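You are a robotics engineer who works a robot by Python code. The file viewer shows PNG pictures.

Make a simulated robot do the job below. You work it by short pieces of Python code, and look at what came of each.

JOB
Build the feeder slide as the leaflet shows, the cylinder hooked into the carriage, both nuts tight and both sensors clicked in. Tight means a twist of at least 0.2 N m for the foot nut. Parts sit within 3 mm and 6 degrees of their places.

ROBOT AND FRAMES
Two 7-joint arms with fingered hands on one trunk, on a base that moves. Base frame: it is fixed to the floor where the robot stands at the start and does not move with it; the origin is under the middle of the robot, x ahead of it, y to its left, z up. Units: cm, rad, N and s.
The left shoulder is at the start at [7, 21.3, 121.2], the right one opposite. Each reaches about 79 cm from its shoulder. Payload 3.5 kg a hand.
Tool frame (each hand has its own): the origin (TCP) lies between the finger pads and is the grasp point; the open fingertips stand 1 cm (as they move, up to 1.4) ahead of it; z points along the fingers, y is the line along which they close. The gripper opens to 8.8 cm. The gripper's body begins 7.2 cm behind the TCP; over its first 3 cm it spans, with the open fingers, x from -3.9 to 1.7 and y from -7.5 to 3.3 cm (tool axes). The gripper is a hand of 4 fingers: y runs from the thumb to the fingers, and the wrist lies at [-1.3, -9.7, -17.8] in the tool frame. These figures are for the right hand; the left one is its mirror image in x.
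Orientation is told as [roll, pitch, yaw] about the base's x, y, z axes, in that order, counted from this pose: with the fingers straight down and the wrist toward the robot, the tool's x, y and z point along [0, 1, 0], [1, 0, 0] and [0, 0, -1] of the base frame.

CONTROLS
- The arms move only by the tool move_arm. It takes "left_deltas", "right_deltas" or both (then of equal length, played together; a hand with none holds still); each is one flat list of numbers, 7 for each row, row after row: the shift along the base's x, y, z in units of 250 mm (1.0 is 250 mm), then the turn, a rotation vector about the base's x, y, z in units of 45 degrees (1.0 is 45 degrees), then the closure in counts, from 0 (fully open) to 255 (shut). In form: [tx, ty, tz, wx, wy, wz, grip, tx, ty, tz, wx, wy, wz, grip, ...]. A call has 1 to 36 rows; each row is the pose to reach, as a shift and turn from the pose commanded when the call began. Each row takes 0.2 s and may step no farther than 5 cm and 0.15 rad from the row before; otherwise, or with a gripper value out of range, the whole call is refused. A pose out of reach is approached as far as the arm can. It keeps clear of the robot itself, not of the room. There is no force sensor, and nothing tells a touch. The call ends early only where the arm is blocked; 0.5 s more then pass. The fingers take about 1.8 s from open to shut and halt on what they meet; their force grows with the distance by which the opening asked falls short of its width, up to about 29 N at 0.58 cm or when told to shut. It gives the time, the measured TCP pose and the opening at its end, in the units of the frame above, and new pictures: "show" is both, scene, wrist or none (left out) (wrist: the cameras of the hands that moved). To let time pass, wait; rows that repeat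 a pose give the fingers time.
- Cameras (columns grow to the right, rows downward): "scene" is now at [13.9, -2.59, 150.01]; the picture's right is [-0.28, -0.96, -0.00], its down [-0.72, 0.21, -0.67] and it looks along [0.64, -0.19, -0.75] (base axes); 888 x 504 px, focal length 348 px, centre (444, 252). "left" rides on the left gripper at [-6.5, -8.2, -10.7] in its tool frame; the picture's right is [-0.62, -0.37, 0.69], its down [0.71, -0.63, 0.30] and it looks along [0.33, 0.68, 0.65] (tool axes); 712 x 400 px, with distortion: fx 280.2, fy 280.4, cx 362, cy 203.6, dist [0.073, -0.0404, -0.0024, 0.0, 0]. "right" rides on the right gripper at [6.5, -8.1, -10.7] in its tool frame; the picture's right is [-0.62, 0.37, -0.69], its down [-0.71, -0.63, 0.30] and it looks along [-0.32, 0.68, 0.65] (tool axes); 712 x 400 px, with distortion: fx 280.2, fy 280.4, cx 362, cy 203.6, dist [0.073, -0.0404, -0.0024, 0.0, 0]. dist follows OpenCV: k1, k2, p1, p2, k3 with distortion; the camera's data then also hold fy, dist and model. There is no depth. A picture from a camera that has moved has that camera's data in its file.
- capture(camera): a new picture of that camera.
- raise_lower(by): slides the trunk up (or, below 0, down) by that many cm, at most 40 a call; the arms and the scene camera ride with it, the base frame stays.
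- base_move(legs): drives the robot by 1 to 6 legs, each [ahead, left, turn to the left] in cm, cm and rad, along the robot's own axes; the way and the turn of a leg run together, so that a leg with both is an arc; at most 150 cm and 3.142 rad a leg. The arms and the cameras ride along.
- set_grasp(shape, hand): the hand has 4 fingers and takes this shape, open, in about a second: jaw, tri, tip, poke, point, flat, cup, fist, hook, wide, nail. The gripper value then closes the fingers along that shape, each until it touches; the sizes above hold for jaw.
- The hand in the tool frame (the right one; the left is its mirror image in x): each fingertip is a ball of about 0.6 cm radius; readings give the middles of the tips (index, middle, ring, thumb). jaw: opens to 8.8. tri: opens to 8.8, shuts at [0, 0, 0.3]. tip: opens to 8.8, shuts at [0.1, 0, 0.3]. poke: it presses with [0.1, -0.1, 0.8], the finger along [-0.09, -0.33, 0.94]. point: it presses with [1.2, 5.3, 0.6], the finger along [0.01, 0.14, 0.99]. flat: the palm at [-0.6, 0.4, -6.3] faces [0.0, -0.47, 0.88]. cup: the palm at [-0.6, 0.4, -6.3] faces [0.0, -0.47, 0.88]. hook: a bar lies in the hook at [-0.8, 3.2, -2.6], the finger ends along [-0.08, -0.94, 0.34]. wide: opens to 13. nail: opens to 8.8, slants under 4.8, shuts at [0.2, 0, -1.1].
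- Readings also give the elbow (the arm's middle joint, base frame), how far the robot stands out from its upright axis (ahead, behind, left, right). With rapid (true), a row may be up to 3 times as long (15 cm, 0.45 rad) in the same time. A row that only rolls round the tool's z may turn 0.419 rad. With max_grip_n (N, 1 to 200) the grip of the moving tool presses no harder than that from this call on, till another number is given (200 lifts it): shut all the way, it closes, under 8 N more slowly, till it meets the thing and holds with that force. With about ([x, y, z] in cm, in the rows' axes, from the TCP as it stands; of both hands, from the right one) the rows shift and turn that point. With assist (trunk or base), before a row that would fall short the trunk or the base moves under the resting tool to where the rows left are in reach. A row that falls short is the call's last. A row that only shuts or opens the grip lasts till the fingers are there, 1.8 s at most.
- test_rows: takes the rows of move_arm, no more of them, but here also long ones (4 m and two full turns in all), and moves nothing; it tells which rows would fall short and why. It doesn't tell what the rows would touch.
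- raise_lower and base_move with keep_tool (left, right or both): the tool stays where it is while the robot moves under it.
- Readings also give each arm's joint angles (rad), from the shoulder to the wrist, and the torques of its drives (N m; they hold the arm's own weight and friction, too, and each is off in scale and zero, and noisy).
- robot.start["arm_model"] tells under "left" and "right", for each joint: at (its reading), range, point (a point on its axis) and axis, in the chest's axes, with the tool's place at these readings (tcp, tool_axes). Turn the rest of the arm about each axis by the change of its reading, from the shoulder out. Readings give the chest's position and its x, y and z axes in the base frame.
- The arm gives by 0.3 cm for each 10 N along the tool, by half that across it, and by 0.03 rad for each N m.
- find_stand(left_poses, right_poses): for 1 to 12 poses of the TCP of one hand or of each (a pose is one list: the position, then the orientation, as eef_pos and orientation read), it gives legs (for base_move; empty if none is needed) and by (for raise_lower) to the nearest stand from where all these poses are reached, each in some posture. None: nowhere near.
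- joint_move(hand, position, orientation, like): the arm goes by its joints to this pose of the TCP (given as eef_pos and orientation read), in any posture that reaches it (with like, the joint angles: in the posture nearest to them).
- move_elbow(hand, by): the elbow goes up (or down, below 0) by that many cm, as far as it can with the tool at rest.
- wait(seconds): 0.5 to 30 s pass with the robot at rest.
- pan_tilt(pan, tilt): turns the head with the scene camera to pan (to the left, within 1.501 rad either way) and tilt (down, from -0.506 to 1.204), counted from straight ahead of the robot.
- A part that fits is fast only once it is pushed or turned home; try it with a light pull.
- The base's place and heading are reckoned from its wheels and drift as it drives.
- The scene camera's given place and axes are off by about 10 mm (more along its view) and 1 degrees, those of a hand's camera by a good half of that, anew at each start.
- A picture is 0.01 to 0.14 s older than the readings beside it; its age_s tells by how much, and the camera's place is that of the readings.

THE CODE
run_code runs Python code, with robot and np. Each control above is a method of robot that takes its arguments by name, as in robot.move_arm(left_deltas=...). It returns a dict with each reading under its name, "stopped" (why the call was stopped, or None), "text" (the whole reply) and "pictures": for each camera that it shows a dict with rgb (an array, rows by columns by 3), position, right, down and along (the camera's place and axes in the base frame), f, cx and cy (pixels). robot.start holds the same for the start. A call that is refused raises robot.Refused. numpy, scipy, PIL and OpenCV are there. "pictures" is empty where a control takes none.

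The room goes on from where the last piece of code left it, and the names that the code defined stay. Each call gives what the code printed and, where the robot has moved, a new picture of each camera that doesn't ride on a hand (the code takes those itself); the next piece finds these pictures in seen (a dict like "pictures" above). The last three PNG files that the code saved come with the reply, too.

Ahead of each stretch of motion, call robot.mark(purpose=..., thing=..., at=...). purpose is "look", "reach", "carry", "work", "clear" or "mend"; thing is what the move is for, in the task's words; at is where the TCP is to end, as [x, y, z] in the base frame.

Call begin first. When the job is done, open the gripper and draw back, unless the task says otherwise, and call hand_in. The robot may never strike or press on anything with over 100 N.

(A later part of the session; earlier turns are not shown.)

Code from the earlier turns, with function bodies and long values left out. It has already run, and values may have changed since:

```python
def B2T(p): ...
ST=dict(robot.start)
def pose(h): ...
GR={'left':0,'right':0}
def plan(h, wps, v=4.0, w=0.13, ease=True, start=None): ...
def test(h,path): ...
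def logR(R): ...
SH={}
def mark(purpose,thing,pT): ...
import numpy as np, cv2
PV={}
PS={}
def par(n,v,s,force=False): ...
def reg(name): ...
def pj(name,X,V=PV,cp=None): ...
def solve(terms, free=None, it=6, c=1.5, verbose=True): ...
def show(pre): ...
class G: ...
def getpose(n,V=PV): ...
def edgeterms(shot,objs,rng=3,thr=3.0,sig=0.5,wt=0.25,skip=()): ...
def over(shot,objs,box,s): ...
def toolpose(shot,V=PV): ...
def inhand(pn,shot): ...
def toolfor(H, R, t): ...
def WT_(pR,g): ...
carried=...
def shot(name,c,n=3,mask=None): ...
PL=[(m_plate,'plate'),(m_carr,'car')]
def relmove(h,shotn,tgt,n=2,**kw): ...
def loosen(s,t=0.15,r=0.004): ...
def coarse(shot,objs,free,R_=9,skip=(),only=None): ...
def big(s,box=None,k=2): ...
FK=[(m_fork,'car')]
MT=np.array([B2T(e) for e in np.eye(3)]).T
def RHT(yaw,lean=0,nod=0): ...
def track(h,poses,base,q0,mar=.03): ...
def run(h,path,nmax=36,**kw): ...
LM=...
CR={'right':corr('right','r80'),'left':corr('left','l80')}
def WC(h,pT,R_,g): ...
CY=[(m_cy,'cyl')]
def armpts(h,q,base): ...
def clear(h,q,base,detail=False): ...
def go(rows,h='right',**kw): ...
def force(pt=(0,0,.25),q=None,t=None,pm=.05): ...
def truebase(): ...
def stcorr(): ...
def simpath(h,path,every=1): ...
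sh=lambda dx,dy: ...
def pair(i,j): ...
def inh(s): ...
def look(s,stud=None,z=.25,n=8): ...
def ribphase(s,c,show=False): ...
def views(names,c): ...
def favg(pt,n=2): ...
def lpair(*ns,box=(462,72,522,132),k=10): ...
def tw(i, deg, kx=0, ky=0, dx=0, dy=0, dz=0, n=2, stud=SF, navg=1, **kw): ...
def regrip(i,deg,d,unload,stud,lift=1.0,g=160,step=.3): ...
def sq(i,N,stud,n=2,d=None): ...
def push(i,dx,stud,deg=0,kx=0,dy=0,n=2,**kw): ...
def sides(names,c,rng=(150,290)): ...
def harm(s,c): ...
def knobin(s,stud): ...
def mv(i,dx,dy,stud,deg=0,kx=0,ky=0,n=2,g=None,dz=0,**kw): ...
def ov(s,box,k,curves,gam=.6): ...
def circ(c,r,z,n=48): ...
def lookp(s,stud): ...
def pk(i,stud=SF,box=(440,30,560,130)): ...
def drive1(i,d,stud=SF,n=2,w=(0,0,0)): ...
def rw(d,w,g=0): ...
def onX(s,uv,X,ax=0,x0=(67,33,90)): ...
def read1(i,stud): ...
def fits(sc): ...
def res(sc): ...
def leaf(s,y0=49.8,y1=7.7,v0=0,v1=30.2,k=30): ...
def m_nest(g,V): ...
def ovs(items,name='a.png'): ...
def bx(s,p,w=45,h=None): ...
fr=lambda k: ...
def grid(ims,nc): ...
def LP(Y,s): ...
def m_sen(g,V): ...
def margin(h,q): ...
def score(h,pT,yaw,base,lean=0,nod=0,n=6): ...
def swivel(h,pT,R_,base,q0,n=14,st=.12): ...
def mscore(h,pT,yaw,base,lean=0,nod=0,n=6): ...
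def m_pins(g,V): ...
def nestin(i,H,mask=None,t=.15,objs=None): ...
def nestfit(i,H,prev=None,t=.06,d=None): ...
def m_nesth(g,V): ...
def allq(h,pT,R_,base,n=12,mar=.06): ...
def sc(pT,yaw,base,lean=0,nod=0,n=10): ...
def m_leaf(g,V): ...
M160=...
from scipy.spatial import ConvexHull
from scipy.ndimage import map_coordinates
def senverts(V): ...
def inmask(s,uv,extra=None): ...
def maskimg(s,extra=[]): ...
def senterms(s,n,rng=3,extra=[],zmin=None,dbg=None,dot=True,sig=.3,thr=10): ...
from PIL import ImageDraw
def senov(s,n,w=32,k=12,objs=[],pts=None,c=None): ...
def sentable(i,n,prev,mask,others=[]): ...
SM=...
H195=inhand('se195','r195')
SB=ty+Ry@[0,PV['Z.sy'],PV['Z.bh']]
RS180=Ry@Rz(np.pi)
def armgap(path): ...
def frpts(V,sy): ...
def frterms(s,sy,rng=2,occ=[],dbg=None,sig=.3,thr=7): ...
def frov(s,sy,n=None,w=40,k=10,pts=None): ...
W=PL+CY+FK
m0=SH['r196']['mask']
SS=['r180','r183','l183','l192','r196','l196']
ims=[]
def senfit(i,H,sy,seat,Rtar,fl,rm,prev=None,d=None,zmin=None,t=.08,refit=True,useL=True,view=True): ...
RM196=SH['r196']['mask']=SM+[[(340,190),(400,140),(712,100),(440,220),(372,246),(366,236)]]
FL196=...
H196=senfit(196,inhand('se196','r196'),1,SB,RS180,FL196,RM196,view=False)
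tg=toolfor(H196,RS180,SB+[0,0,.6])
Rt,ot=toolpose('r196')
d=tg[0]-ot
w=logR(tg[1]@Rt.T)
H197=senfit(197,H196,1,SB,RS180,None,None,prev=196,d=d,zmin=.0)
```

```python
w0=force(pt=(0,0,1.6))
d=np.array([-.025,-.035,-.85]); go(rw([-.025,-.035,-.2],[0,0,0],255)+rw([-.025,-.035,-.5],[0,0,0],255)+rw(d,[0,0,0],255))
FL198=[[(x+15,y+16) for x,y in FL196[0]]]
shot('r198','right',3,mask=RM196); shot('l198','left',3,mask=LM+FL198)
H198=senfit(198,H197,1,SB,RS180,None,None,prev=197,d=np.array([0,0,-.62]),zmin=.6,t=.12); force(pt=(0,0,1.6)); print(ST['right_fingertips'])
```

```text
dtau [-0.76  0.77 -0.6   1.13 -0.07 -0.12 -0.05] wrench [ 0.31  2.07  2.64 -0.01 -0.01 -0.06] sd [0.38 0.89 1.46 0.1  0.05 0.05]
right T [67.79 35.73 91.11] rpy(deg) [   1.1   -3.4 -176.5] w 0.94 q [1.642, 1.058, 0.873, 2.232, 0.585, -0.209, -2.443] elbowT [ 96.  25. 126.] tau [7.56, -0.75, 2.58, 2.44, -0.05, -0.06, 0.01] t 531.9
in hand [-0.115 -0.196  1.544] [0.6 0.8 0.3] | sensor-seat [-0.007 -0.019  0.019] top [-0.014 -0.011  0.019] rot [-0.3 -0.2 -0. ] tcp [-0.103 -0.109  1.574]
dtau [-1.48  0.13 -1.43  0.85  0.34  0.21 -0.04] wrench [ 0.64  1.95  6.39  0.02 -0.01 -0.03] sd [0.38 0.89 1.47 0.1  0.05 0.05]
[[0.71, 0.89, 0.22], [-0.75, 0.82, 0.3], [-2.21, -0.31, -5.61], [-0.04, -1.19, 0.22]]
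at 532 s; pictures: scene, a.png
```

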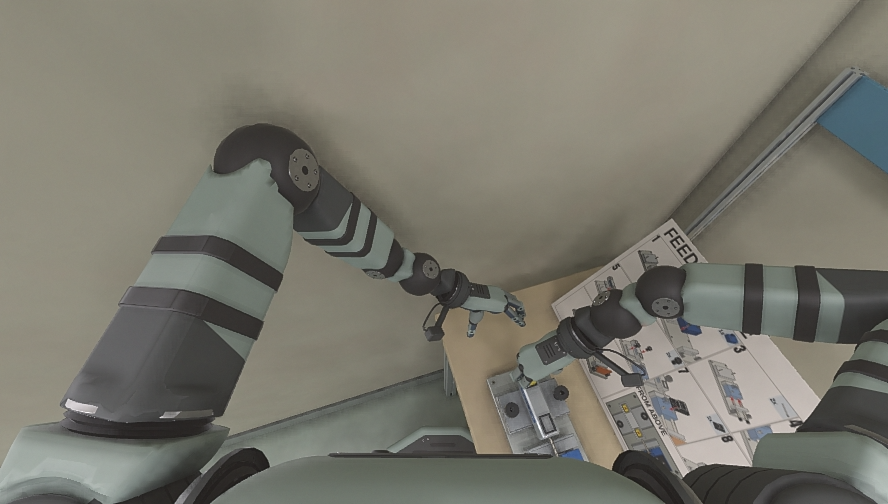

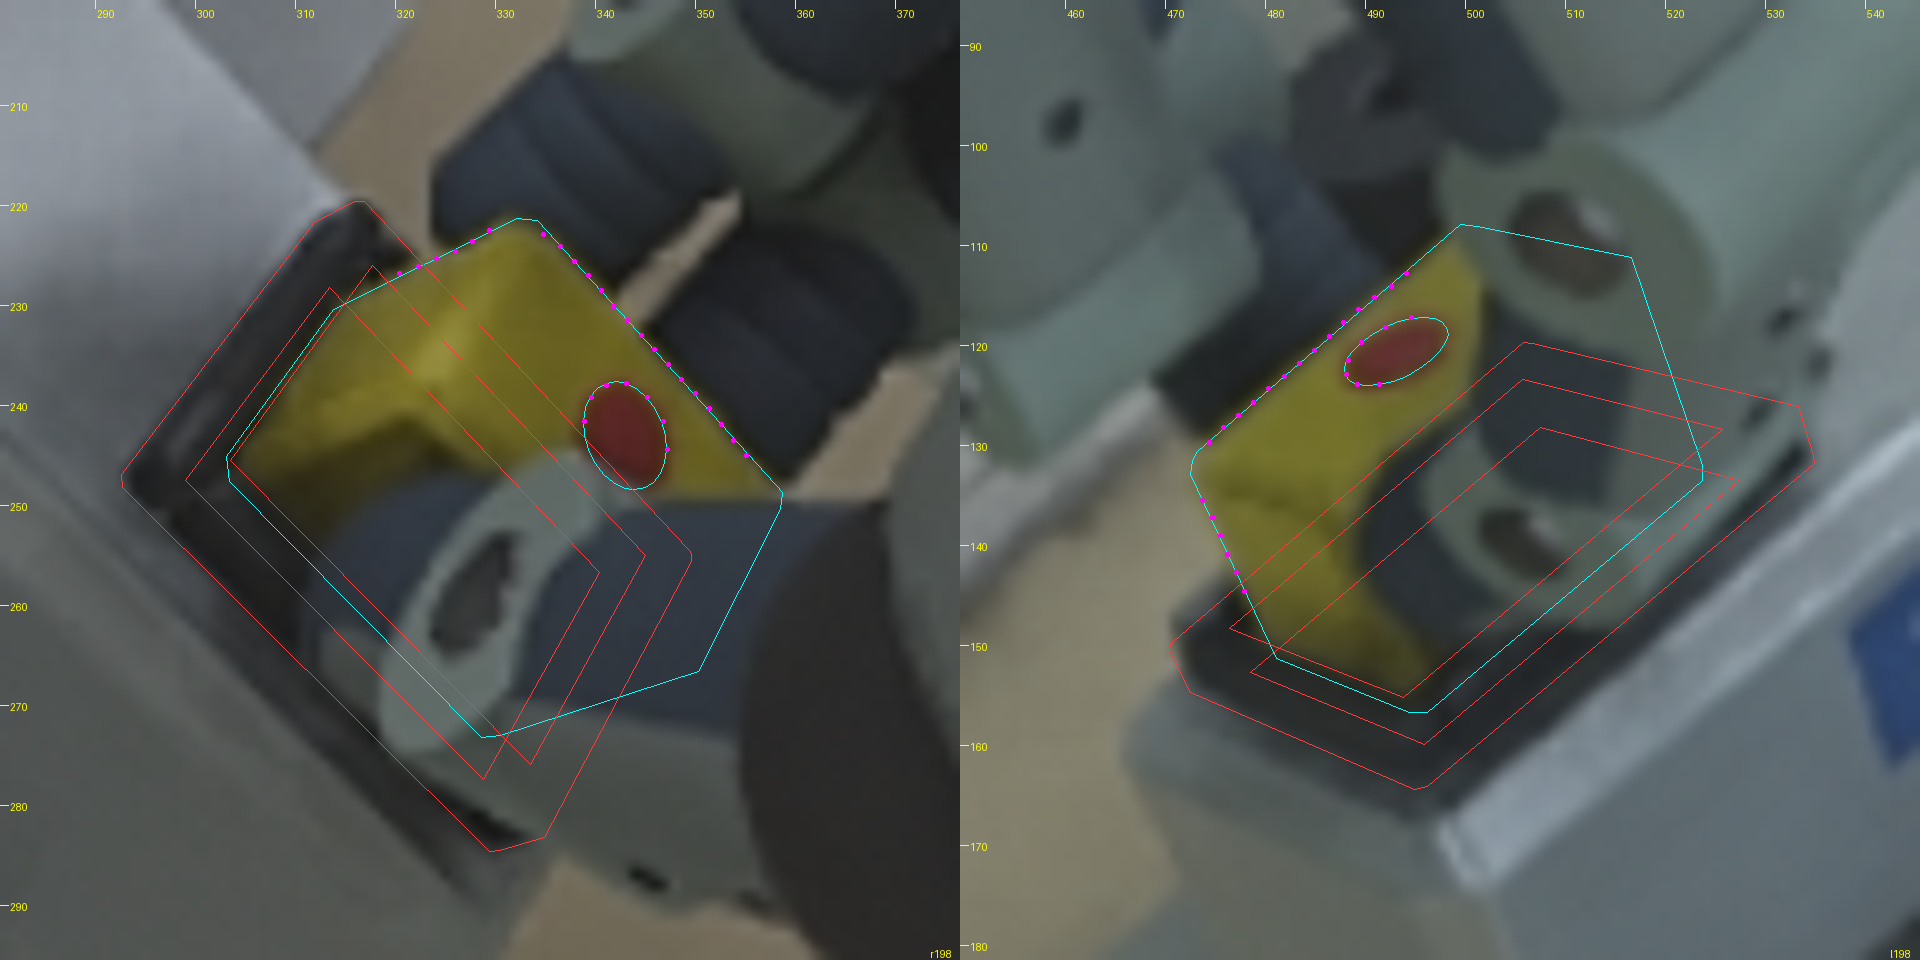

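```python
mark('work','sensor',SB+[0,0,1.5])
go(rw([0.02,0,-.35],[0,0,0],255)+rw([0.05,0,-.75],[0,0,0],255)*2)
shot('r199','right',3,mask=RM196); shot('l199','left',3,mask=LM+FL198)
H199=senfit(199,H198,1,SB,RS180,None,None,prev=198,d=np.array([0,0,-.1]),zmin=.6,t=.15); force(pt=(0,0,1.6)); print(ST['right_fingertips'])
```

```text
right T [67.68 35.65 90.83] rpy(deg) [   0.9   -3.6 -176.2] w 1.05 q [1.634, 1.051, 0.869, 2.22, 0.574, -0.213, -2.454] elbowT [ 96.  25. 126.] tau [4.88, -1.15, 0.74, -0.57, 0.36, 1.56, -0.15] t 532.7
in hand [-0.104 -0.228  1.309] [ 0.6  0.3 -0. ] | sensor-seat [ 0.002 -0.025  0.002] top [-0.022 -0.013  0.002] rot [-0.4 -0.8  0.2] tcp [-0.139 -0.114  1.325]
dtau [-4.21 -0.31 -3.27 -2.18  0.75  1.83 -0.2 ] wrench [-2.49  2.75 22.51  0.01 -0.01  0.06] sd [0.38 0.89 1.47 0.1  0.05 0.05]
[[0.71, 0.89, 0.22], [-0.76, 0.89, 0.21], [-2.21, -0.31, -5.61], [0.07, -1.3, 0.2]]
at 533 s; pictures: scene, a.png
```

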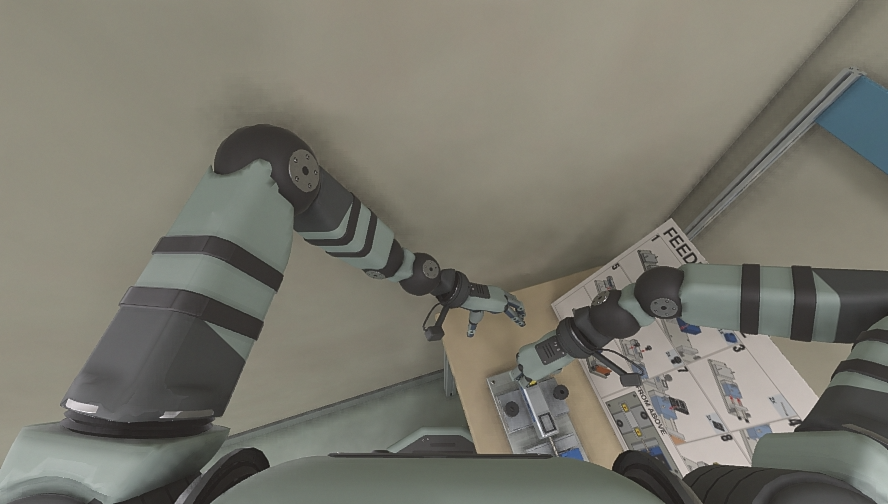

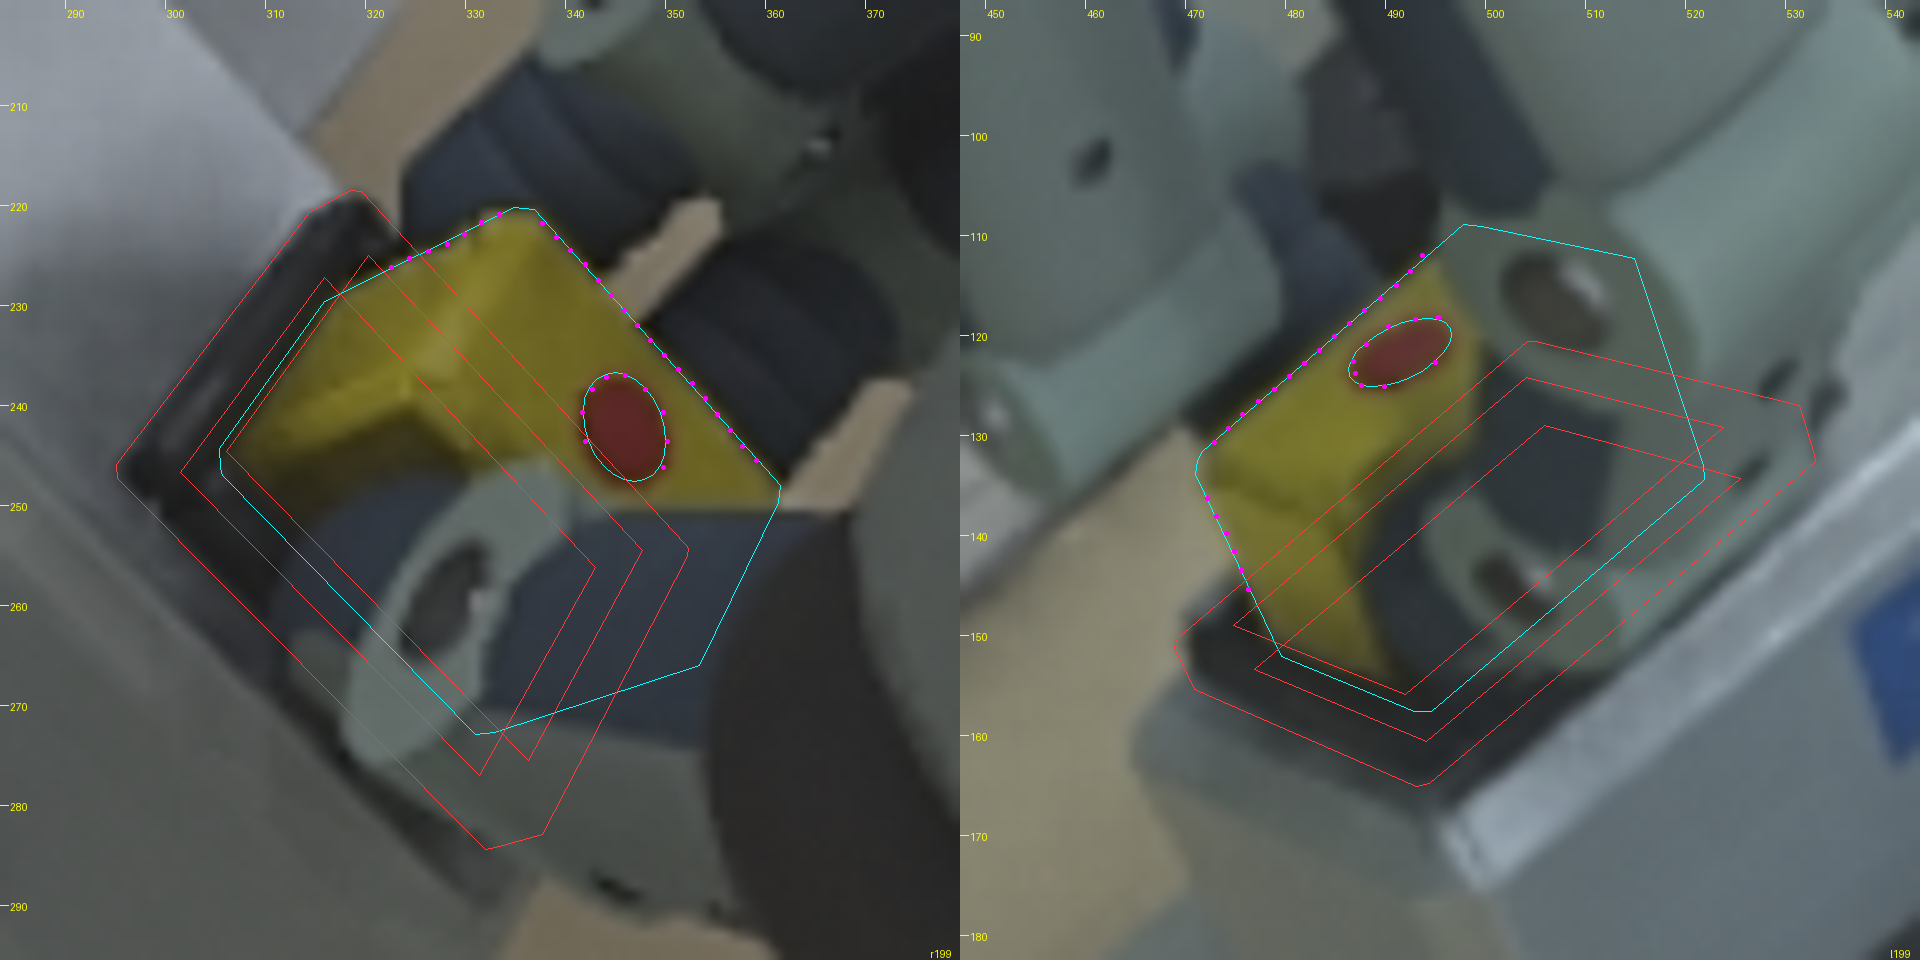

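```python
go(rw([-0.02,0,.45],[0,0,0],255)+rw([-0.05,0,.8],[0,0,0],255)+rw([-0.05,0,1.0],[0,0,0],255))
shot('r200','right',3,mask=RM196); shot('l200','left',3,mask=LM+FL198)
H200=senfit(200,H199,1,SB,RS180,None,None,prev=199,d=np.array([0.1,0,.25]),zmin=.6,t=.2); force(pt=(0,0,1.6)); print(ST['right_fingertips'])
```

```text
right T [67.74 35.68 91.13] rpy(deg) [   1.3   -3.4 -176.5] w 0.94 q [1.646, 1.054, 0.867, 2.232, 0.581, -0.209, -2.442] elbowT [ 96.  24. 126.] tau [8.73, -0.62, 3.67, 2.86, -0.48, -0.3, 0.09] t 533.6
in hand [-0.112 -0.233  1.449] [-0.  -0.4  0.2] | sensor-seat [ 0.023 -0.018  0.023] top [ 0.003 -0.01   0.023] rot [-0.3 -0.7 -0.1] tcp [-0.112 -0.105  1.486]
dtau [-0.33  0.27 -0.33  1.27 -0.09 -0.03  0.04] wrench [ 0.25  1.59  1.54  0.02 -0.01  0.04] sd [0.38 0.89 1.48 0.1  0.05 0.05]
[[0.71, 0.89, 0.22], [-0.89, 0.84, 0.3], [-2.21, -0.31, -5.61], [0.07, -1.3, 0.2]]
at 534 s; pictures: scene, a.png
```

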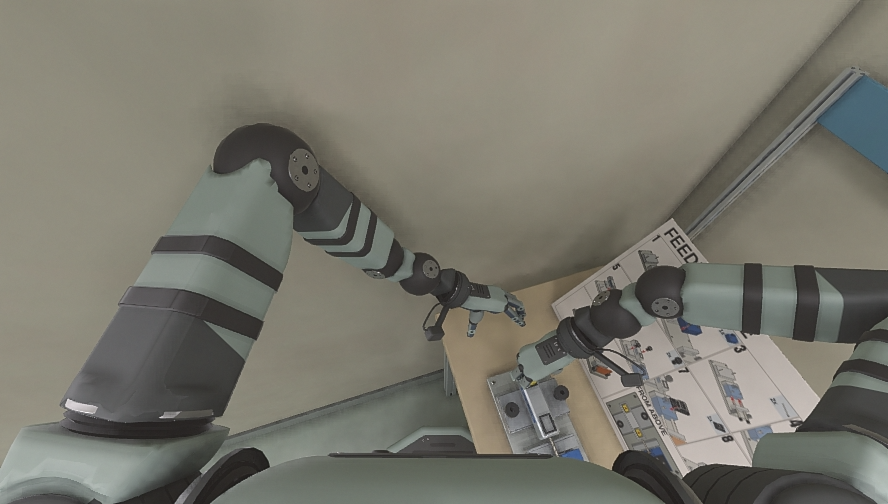

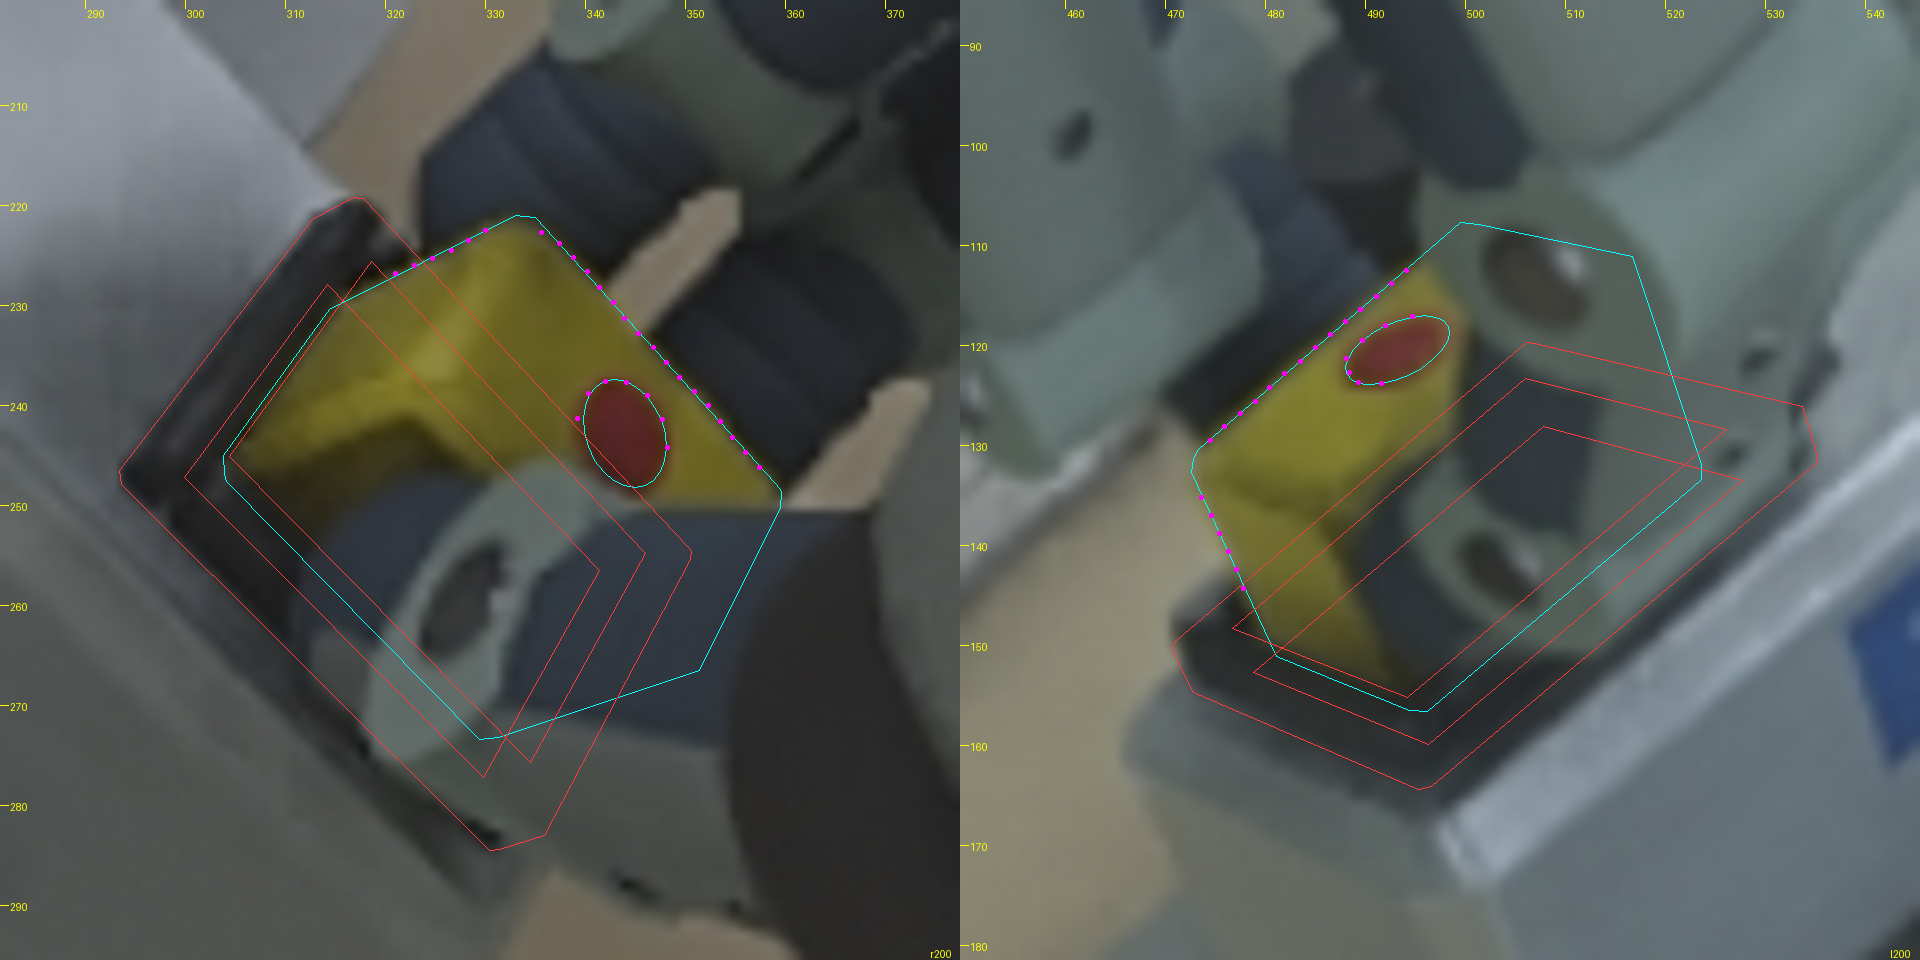

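```python
go(rw([0,0,.25],[0,0,0],255)*2)
shot('r201','right',3,mask=RM196); shot('l201','left',3,mask=LM+FL198)
H201=senfit(201,H200,1,SB,RS180,None,None,prev=200,d=np.array([0.,0,.1]),zmin=.6,t=.2); force(pt=(0,0,1.6)); print(ST['right_fingertips'])
```

```text
right T [67.71 35.64 91.09] rpy(deg) [   1.3   -3.4 -176.5] w 0.92 q [1.648, 1.056, 0.867, 2.234, 0.583, -0.209, -2.44] elbowT [ 96.  25. 126.] tau [10.09, -0.24, 4.19, 4.15, -0.63, -0.9, 0.15] t 534.1
in hand [-0.111 -0.215  1.534] [ 0.1  0.3 -0.4] | sensor-seat [ 0.01  -0.023  0.014] top [-0.013 -0.007  0.014] rot [-0.5 -0.8  0.2] tcp [-0.102 -0.105  1.561]
dtau [ 1.05  0.67  0.19  2.56 -0.24 -0.63  0.1 ] wrench [ 1.51  1.17 -4.58  0.03 -0.01  0.01] sd [0.38 0.89 1.47 0.1  0.05 0.05]
[[0.82, 0.86, 0.35], [-0.77, 0.9, 0.34], [-2.21, -0.31, -5.61], [0.07, -1.3, 0.2]]
at 534 s; pictures: scene, a.png
```

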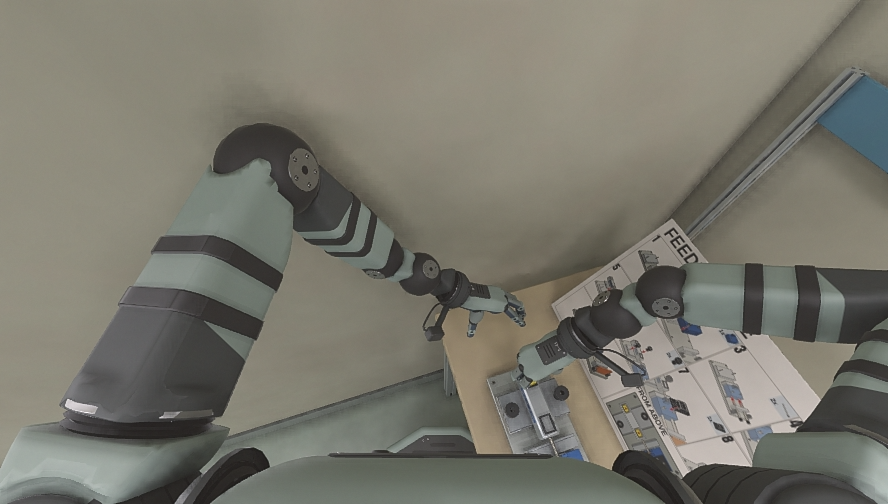

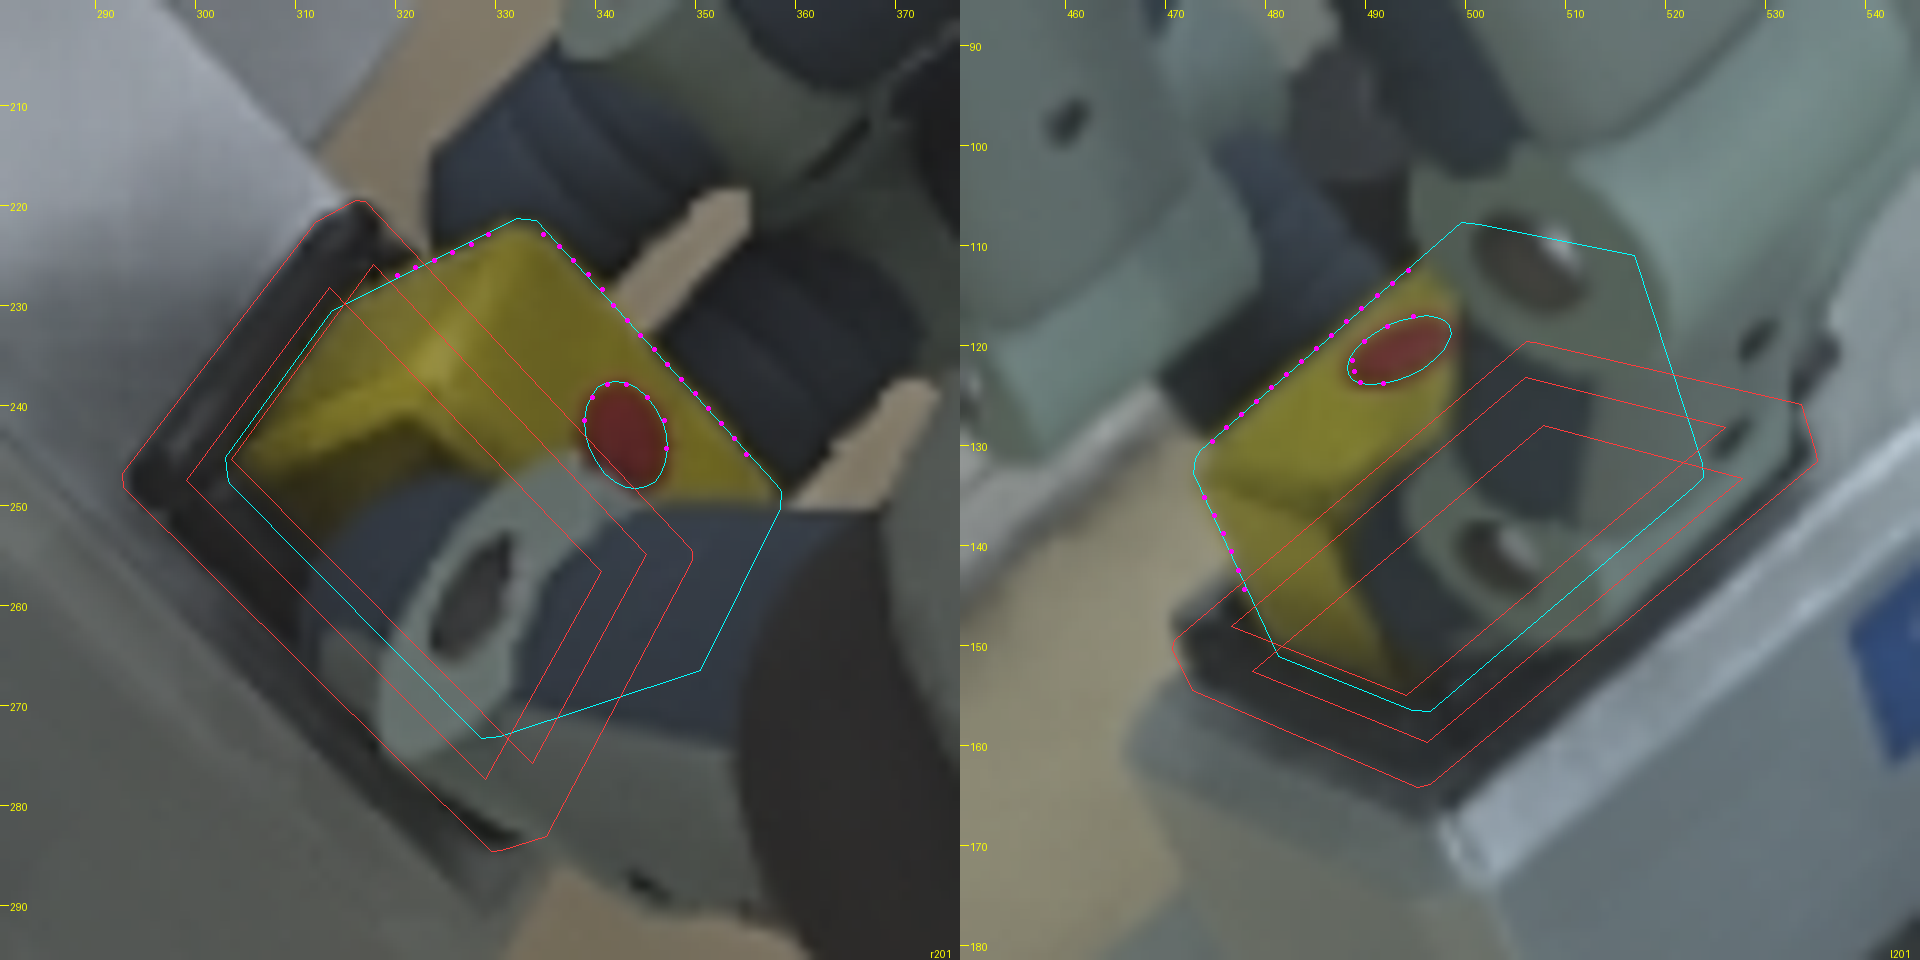

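```python
CR['right']=stcorr(); Rs2,ts2=getpose('sen2'); yaw2=np.degrees(PV['sen2.a'])+90; print(ts2,yaw2)
p0=B2T(pose('right')[0]); R00=MT@pose('right')[1]
wps=[WT_((p0+[0,0,3.0],R00),160),WC('right',[73,36.3,98.5],RHT(175),155),WC('right',[83,39,107],RHT(152),150),WC('right',[93,43,113.3],RHT(120),145),WC('right',[101.5,48,112.3],RHT(96,5),140),WC('right',[106,50.2,105],RHT(89,10),140),WC('right',[106.2,50.3,95],RHT(88,11),140),WC('right',[105.4,50.3,87.0],RHT(yaw2,10),140)]
GRold=GR['right']; GR['right']=165
path=plan('right',wps,v=3.8); GR['right']=GRold; print(len(path)); q=simpath('right',path,2); print(armgap(path)); r=test('right',path)
q2,e=track('right',[(ts2+[0,0,1.5],RHT(yaw2,10))],truebase(),q)[0]; print(q2.round(2),clear('right',q2,truebase(),True),armpts('right',q2,truebase())[0][3])
for qq in swivel('right',ts2+[0,0,1.5],RHT(yaw2,10),truebase(),q2,n=4,st=.25): print('  ',qq.round(2),armpts('right',qq,truebase())[0][3].round(0),clear('right',qq,truebase(),True)['panel'])
```

```text
[105.35449879  50.29177912  82.07758143] 87.03033060112418
23
0 [67.7 35.6 93.2] [ 1.7   1.07  0.89  2.24  0.62 -0.26 -2.4 ] 0.0 [ 96.  24. 128.] {'panel': (11.0, 1), 'wedge': (13.1, 2), 'wall': (15.4, 0)} 11.6
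2 [72.2 37.1 98.2] [ 1.92  1.24  0.92  2.29  0.79 -0.35 -2.32] 0.0 [ 97.  19. 130.] {'panel': (11.7, 7), 'wedge': (12.9, 6), 'wall': (14.5, 0)} 14.5
4 [ 77.8  38.6 103.1] [ 2.1   1.41  0.98  2.23  0.98 -0.47 -2.24] 0.0 [ 97.  14. 129.] {'panel': (9.5, 7), 'wedge': (11.7, 7), 'wall': (14.3, 0)} 19.9
6 [ 83.1  40.2 107.4] [ 2.22  1.49  1.05  2.11  1.14 -0.53 -2.16] 0.0 [ 97.  12. 129.] {'panel': (7.4, 7), 'wedge': (7.8, 7), 'wall': (14.5, 0)} 25.6
8 [ 87.6  42.  111.2] [ 2.3   1.5   1.12  1.99  1.24 -0.51 -2.04] 0.0 [ 97.  11. 129.] {'panel': (6.0, 7), 'wedge': (7.8, 7), 'wall': (14.6, 0)} 27.9
10 [ 92.   43.9 113.4] [ 2.34  1.48  1.14  1.86  1.27 -0.43 -1.91] 0.0 [ 97.  12. 130.] {'panel': (5.6, 7), 'wedge': (9.2, 7), 'wall': (14.1, 2)} 30.0
12 [ 97.   46.8 113.3] [ 2.29  1.41  1.11  1.65  1.2  -0.38 -1.81] 0.0 [ 97.  13. 131.] {'panel': (5.0, 7), 'wedge': (9.8, 7), 'wall': (10.3, 2)} 34.0
14 [101.7  49.7 112.2] [ 2.21  1.32  1.08  1.43  1.09 -0.38 -1.7 ] 0.0 [ 97.  16. 132.] {'panel': (6.5, 7), 'wedge': (11.5, 7), 'wall': (6.6, 2)} 38.6
16 [105.5  51.7 105.8] [ 1.97  1.23  1.03  1.19  0.84 -0.49 -1.65] 0.0 [ 97.  19. 131.] {'panel': (8.2, 7), 'wedge': (11.9, 7), 'wall': (2.4, 2)} 43.1
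18 [105.8  51.8  98.6] [ 1.74  1.21  1.03  1.15  0.59 -0.5  -1.58] 0.0 [ 97.  20. 128.] {'panel': (3.3, 6), 'wedge': (7.5, 6), 'wall': (2.1, 2)} 43.5
20 [105.6  51.8  91.2] [ 1.48  1.14  1.05  1.06  0.35 -0.5  -1.51] 0.0 [ 97.  22. 125.] {'panel': (3.9, 6), 'wedge': (4.2, 6), 'wall': (2.5, 2)} 43.2
22 [105.   51.8  87.2] [ 1.35  1.09  1.07  1.    0.23 -0.48 -1.47] 0.0 [ 96.  23. 122.] {'panel': (4.1, 1), 'wedge': (2.5, 6), 'wall': (3.3, 2)} 42.6
[5.8, 5.9, 5.2, 6.4, 9.1, 12.3, 15.2, 17.9, 20.7, 23.4, 25.8, 28.1, 30.7, 31.2, 31.2, 31.2, 31.2, 31.2, 31.2, 31.2, 30.6, 29.4, 28.8]
every row is in reach
right fingertips at the last pose, as now bent (base frame): [[115.9, 14.7, 87.3], [117.3, 14.1, 87.0], [119.1, 12.1, 92.6], [115.8, 12.3, 87.2]]
[ 1.22  1.01  1.1   0.87  0.13 -0.52 -1.44] {'panel': (np.float64(1.6), 1), 'wedge': (np.float64(1.7), 6), 'wall': (np.float64(3.4), 2), 'lwall': (np.float64(7.9), 7)} [ 94.9744969   23.11821237 119.57985758]
   [ 1.38  0.89  0.46  0.83 -0.4  -0.48 -0.93] [ 94.  26. 121.] (np.float64(1.6), 1)
   [ 1.36  0.93  0.61  0.86 -0.26 -0.5  -1.07] [ 95.  25. 121.] (np.float64(1.6), 1)
   [ 1.32  0.97  0.76  0.87 -0.13 -0.52 -1.2 ] [ 95.  24. 121.] (np.float64(1.6), 1)
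   [ 1.28  0.99  0.93  0.88  0.   -0.52 -1.32] [ 95.  24. 120.] (np.float64(1.6), 1)
   [ 1.22  1.01  1.1   0.87  0.13 -0.52 -1.44] [ 95.  23. 120.] (np.float64(1.6), 1)
   [ 1.15  1.02  1.27  0.86  0.25 -0.5  -1.56] [ 95.  23. 119.] (np.float64(1.5), 1)
   [ 1.08  1.02  1.44  0.84  0.37 -0.49 -1.67] [ 95.  22. 118.] (np.float64(1.4), 1)
   [ 1.01  1.01  1.61  0.81  0.48 -0.46 -1.79] [ 95.  22. 118.] (np.float64(1.1), 1)
   [ 0.95  0.99  1.78  0.77  0.59 -0.43 -1.91] [ 94.  22. 117.] (np.float64(0.9), 1)
at 534 s; pictures: scene
```

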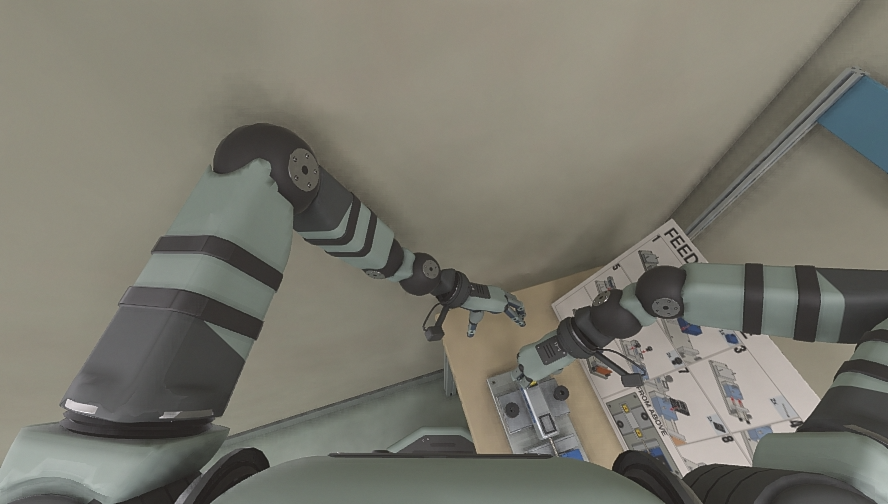

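```python
mark('clear','sensor',SB+[0,0,5])
go(rw([0,0,-.25],[0,0,0],205)+rw([0,0,-.2],[0,0,0],175)+rw([0,0,.3],[0,0,0],165)+rw([0,0,2.6],[0,0,0],160))
shot('r202','right',3,mask=M160); shot('l202','left',3,mask=LM)
wps=[WC('right',[73,36.3,98.5],RHT(175),155),WC('right',[83,39,107],RHT(152),150),WC('right',[93,43,113.3],RHT(120),145),WC('right',[101.3,48,112.3],RHT(96,5),140),WC('right',[105.3,50.2,105],RHT(89,9),140),WC('right',[105.9,50.3,95],RHT(88,10.5),140),WC('right',[105.4,50.3,87.2],RHT(yaw2,10),140)]
path=plan('right',wps,v=3.8); print(len(path)); r=test('right',path)
assert 'every row is in reach' in r['text']
mark('reach','sensor',ts2+[0,0,1.5]); run('right',path)
shot('r203','right',3,mask=M160); reg('r203')
q=np.array(ST['right_joint angles']); print(clear('right',q,truebase(),True))
grid([senov('r203','sen2',90,5),big('l202',(420,20,620,200),5)],2).save('a.png')
```

```text
right T [67.8  35.58 93.98] rpy(deg) [   1.2   -3.4 -176.6] w 3.24 q [1.738, 1.096, 0.881, 2.297, 0.635, -0.244, -2.381] elbowT [ 96.  23. 128.] tau [7.48, -1.35, 3.41, 1.68, -0.35, -0.42, 0.01] t 536.1
22
every row is in reach
right fingertips at the last pose, as now bent (base frame): [[116.3, 16.1, 87.1], [117.6, 15.4, 86.8], [118.7, 12.0, 91.6], [115.4, 11.5, 87.2]]
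right T [104.96  52.19  87.3 ] rpy(deg) [10.1 -0.1 88.6] w 3.79 q [1.386, 1.121, 1.025, 1.056, 0.213, -0.464, -1.468] elbowT [ 96.  22. 123.] tau [10.19, 1.24, 3.71, -2.38, -0.7, -0.11, 0.11] t 541.0
{'panel': (np.float64(4.7), 1), 'wedge': (np.float64(2.4), 6), 'wall': (np.float64(3.5), 2), 'lwall': (np.float64(8.6), 7)}
at 541 s; pictures: scene, a.png
```

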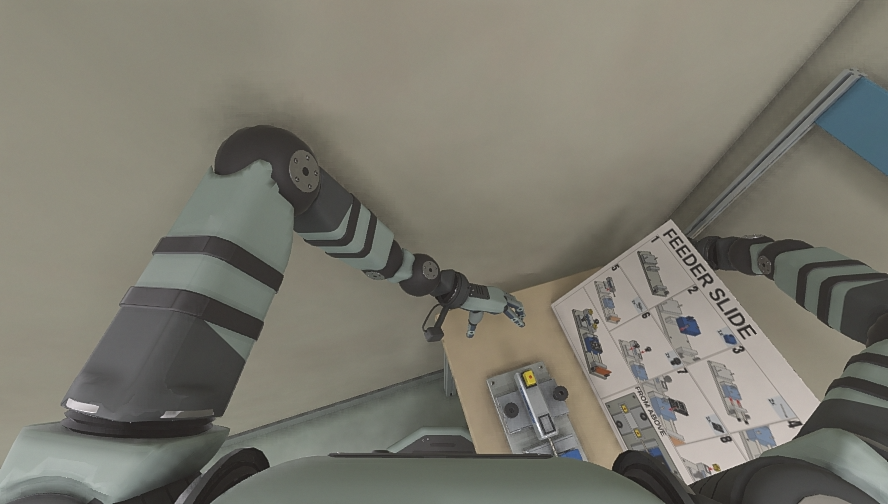

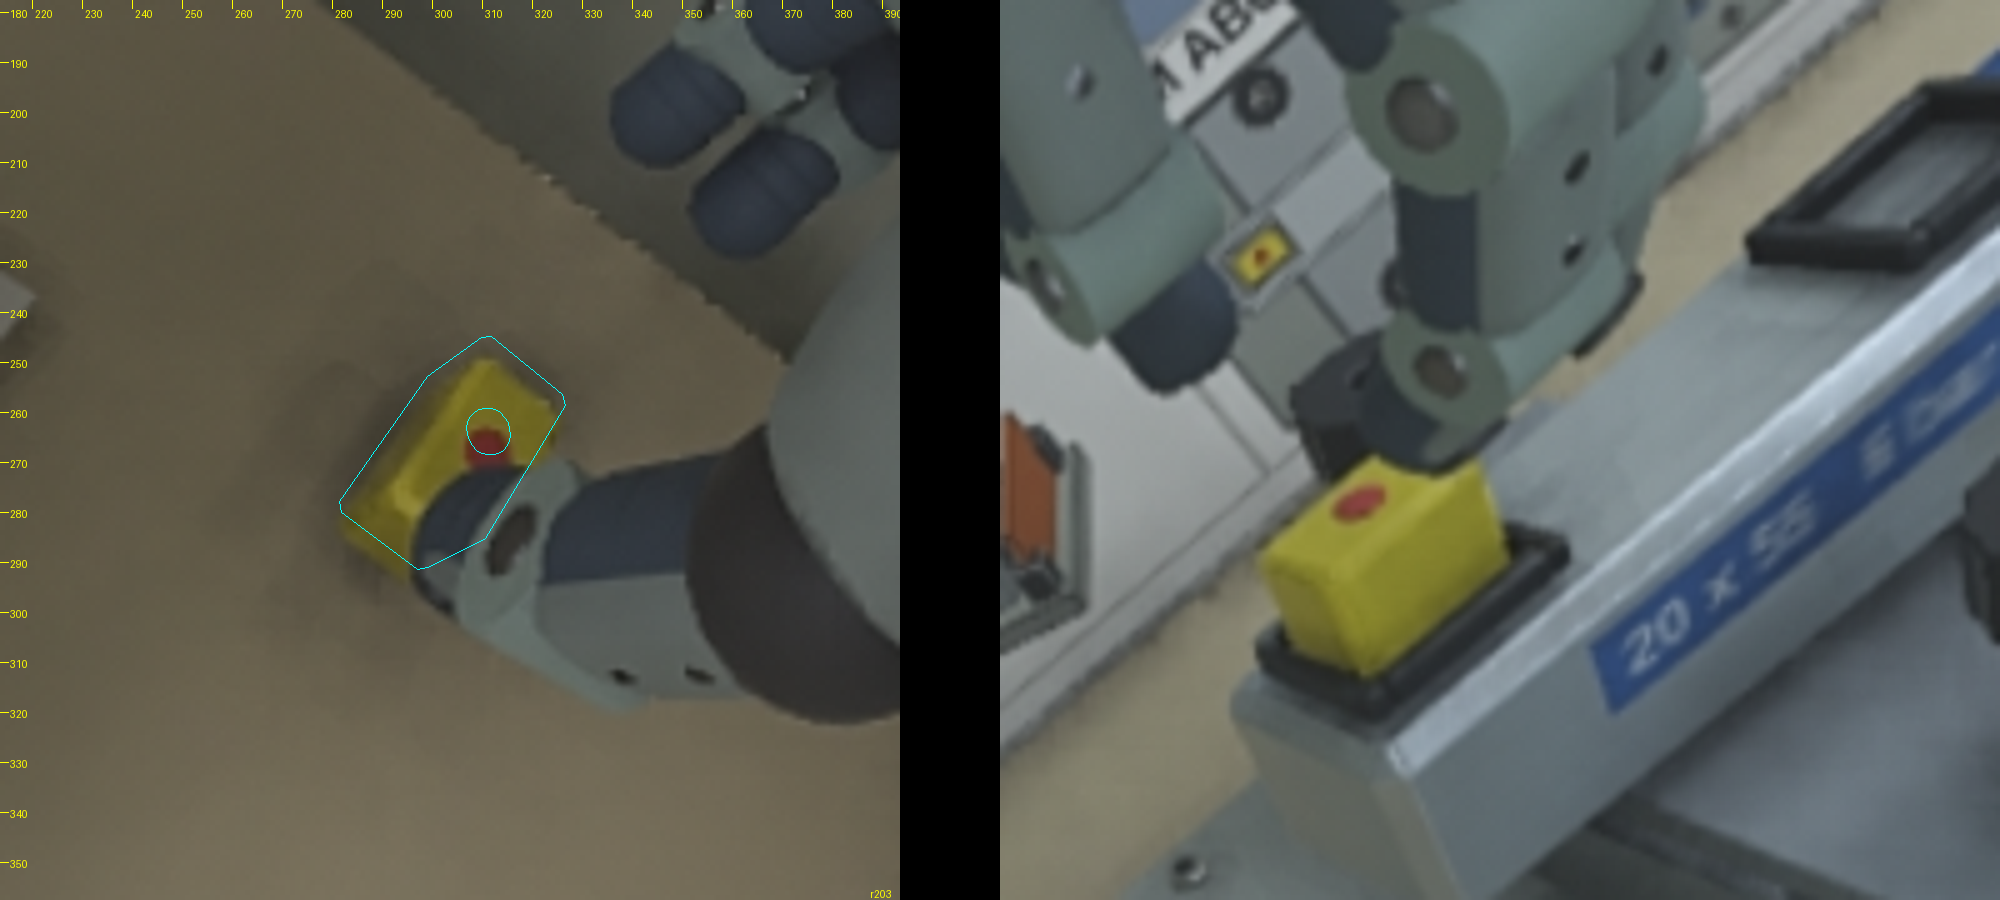

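```python
M140=[[(294,298),(294,283),(302,273),(312,269),(328,267),(345,269),(358,266),(366,256),(366,230),(712,100),(712,400),(400,326),(362,320),(338,322),(315,310),(298,302)],[(334,198),(350,173),(375,156),(400,140),(712,100),(440,200),(366,232),(350,224),(345,212)]]
SH['r203']['mask']=M140; loosen('r203',.3,.004); PS['r203.t2']=.06
PV['r203.t0']=-.15; PV['r203.t1']=.22
for rg in (5,3,2,1.5): solve(senterms('r203','sen2',rg),free=lambda k:k.startswith('r203.'),it=2,verbose=False)
for rg in (1.5,): solve(sum([senterms(s,'sen2',rg) for s in ('r203','r193','r194','r122','r121')],[]),free=lambda k:k.startswith(('r203.','sen2.')),it=2,verbose=False)
show('r203'); show('sen2'); D=[]; senterms('r203','sen2',1.5,dbg=D); senov('r203','sen2',40,10,pts=D).save('a.png')
Rs2,ts2=getpose('sen2'); yaw2=np.degrees(PV['sen2.a'])+90
Rg=RHT(yaw2,9.5,-1); tgp=ts2+[0,0,1.25]-Rg@np.array([-.03,0,.28]); print(tgp,tgp-toolpose('r203')[1],SH['r203']['tips'])
q2,e=track('right',[(tgp,Rg)],truebase(),np.array(ST['right_joint angles']))[0]; print(q2.round(2),clear('right',q2,truebase(),True),armpts('right',q2,truebase())[0][3])
```

```text
r203.t0=-0.14(0.02) r203.r0=-0.0003(0.0039) r203.t1=0.18(0.04) r203.r1=0.0001(0.0037) r203.t2=0.08(0.05) r203.r2=0.0000(0.0038)
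sen2.x=105.35(0.01) sen2.y=50.28(0.03) sen2.z=82.09(0.02) sen2.rx=0.0000(0.0001) sen2.ry=-0.0000(0.0001) sen2.a=-0.0603(0.0063)
[105.36941694  50.27704546  83.61911183] [ 0.27363088 -0.39654435 -3.50890502] [[0.79, 2.53, 0.45], [-0.72, 2.47, 0.44], [-2.08, -0.56, -4.67], [-0.07, -2.58, 0.31]]
[ 1.22  1.02  1.06  0.9   0.08 -0.49 -1.41] {'panel': (np.float64(1.6), 1), 'wedge': (np.float64(1.4), 6), 'wall': (np.float64(3.6), 2), 'lwall': (np.float64(7.9), 7)} [ 95.08184083  22.82410271 119.87046676]
at 541 s; pictures: a.png
```

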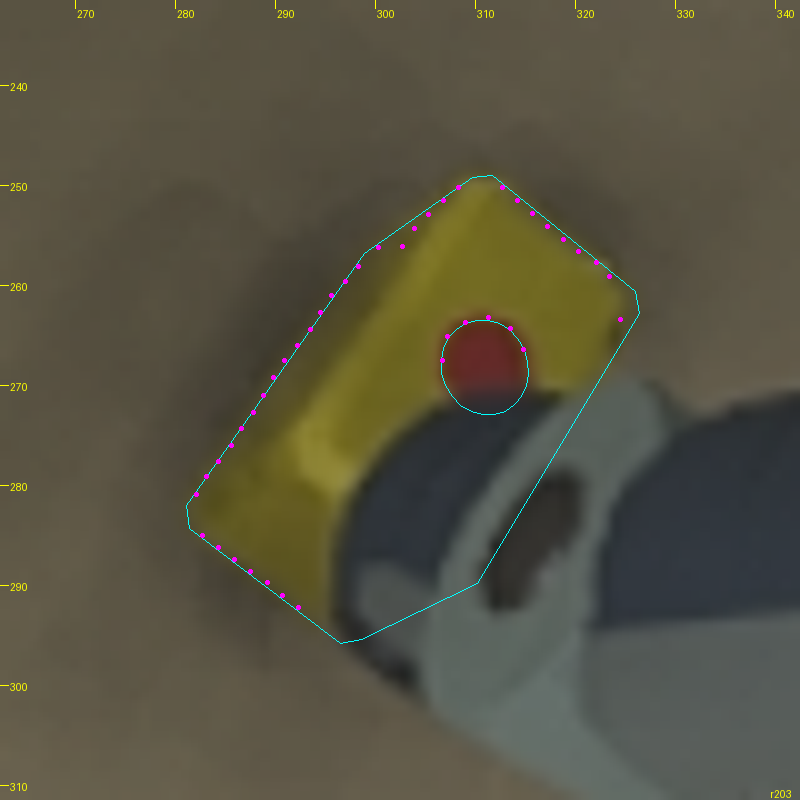

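```python
Rg=RHT(yaw2,10,-1); tgp=ts2+[0,0,1.25]-Rg@np.array([-.0,0,.28])
relmove('right','r203',(tgp,Rg),n=5,g=145)
H204=sentable(204,'sen2','r203',M140); show('r204'); force(pt=(0,0,0.3))
D=[]; senterms('r204','sen2',1.5,dbg=D); senov('r204','sen2',60,8,pts=D).save('a.png')
```

```text
right T [105.19  51.45  83.82] rpy(deg) [10.2 -0.8 87.1] w 3.79 q [1.239, 1.068, 1.054, 0.958, 0.079, -0.475, -1.415] elbowT [ 96.  23. 121.] tau [11.22, 3.16, 3.09, -2.08, -0.59, 0.08, 0.03] t 543.1
in hand [-0.31  0.08  1.66]
tips in sensor frame [[-0.85, 2.44, 1.42], [0.64, 2.37, 1.16], [2.85, -0.75, 5.91], [-0.02, -2.68, 1.33]]
r204.t0=-0.25(0.01) r204.r0=0.0004(0.0029) r204.t1=0.25(0.03) r204.r1=-0.0008(0.0028) r204.t2=0.16(0.04) r204.r2=-0.0014(0.0028)
dtau [-0.1   0.08 -0.34  0.21  0.08  0.08  0.01] wrench [-0.27  0.07  0.79 -0.01 -0.    0.02] sd [0.48 0.86 1.25 0.1  0.05 0.05]
at 543 s; pictures: scene, a.png
```

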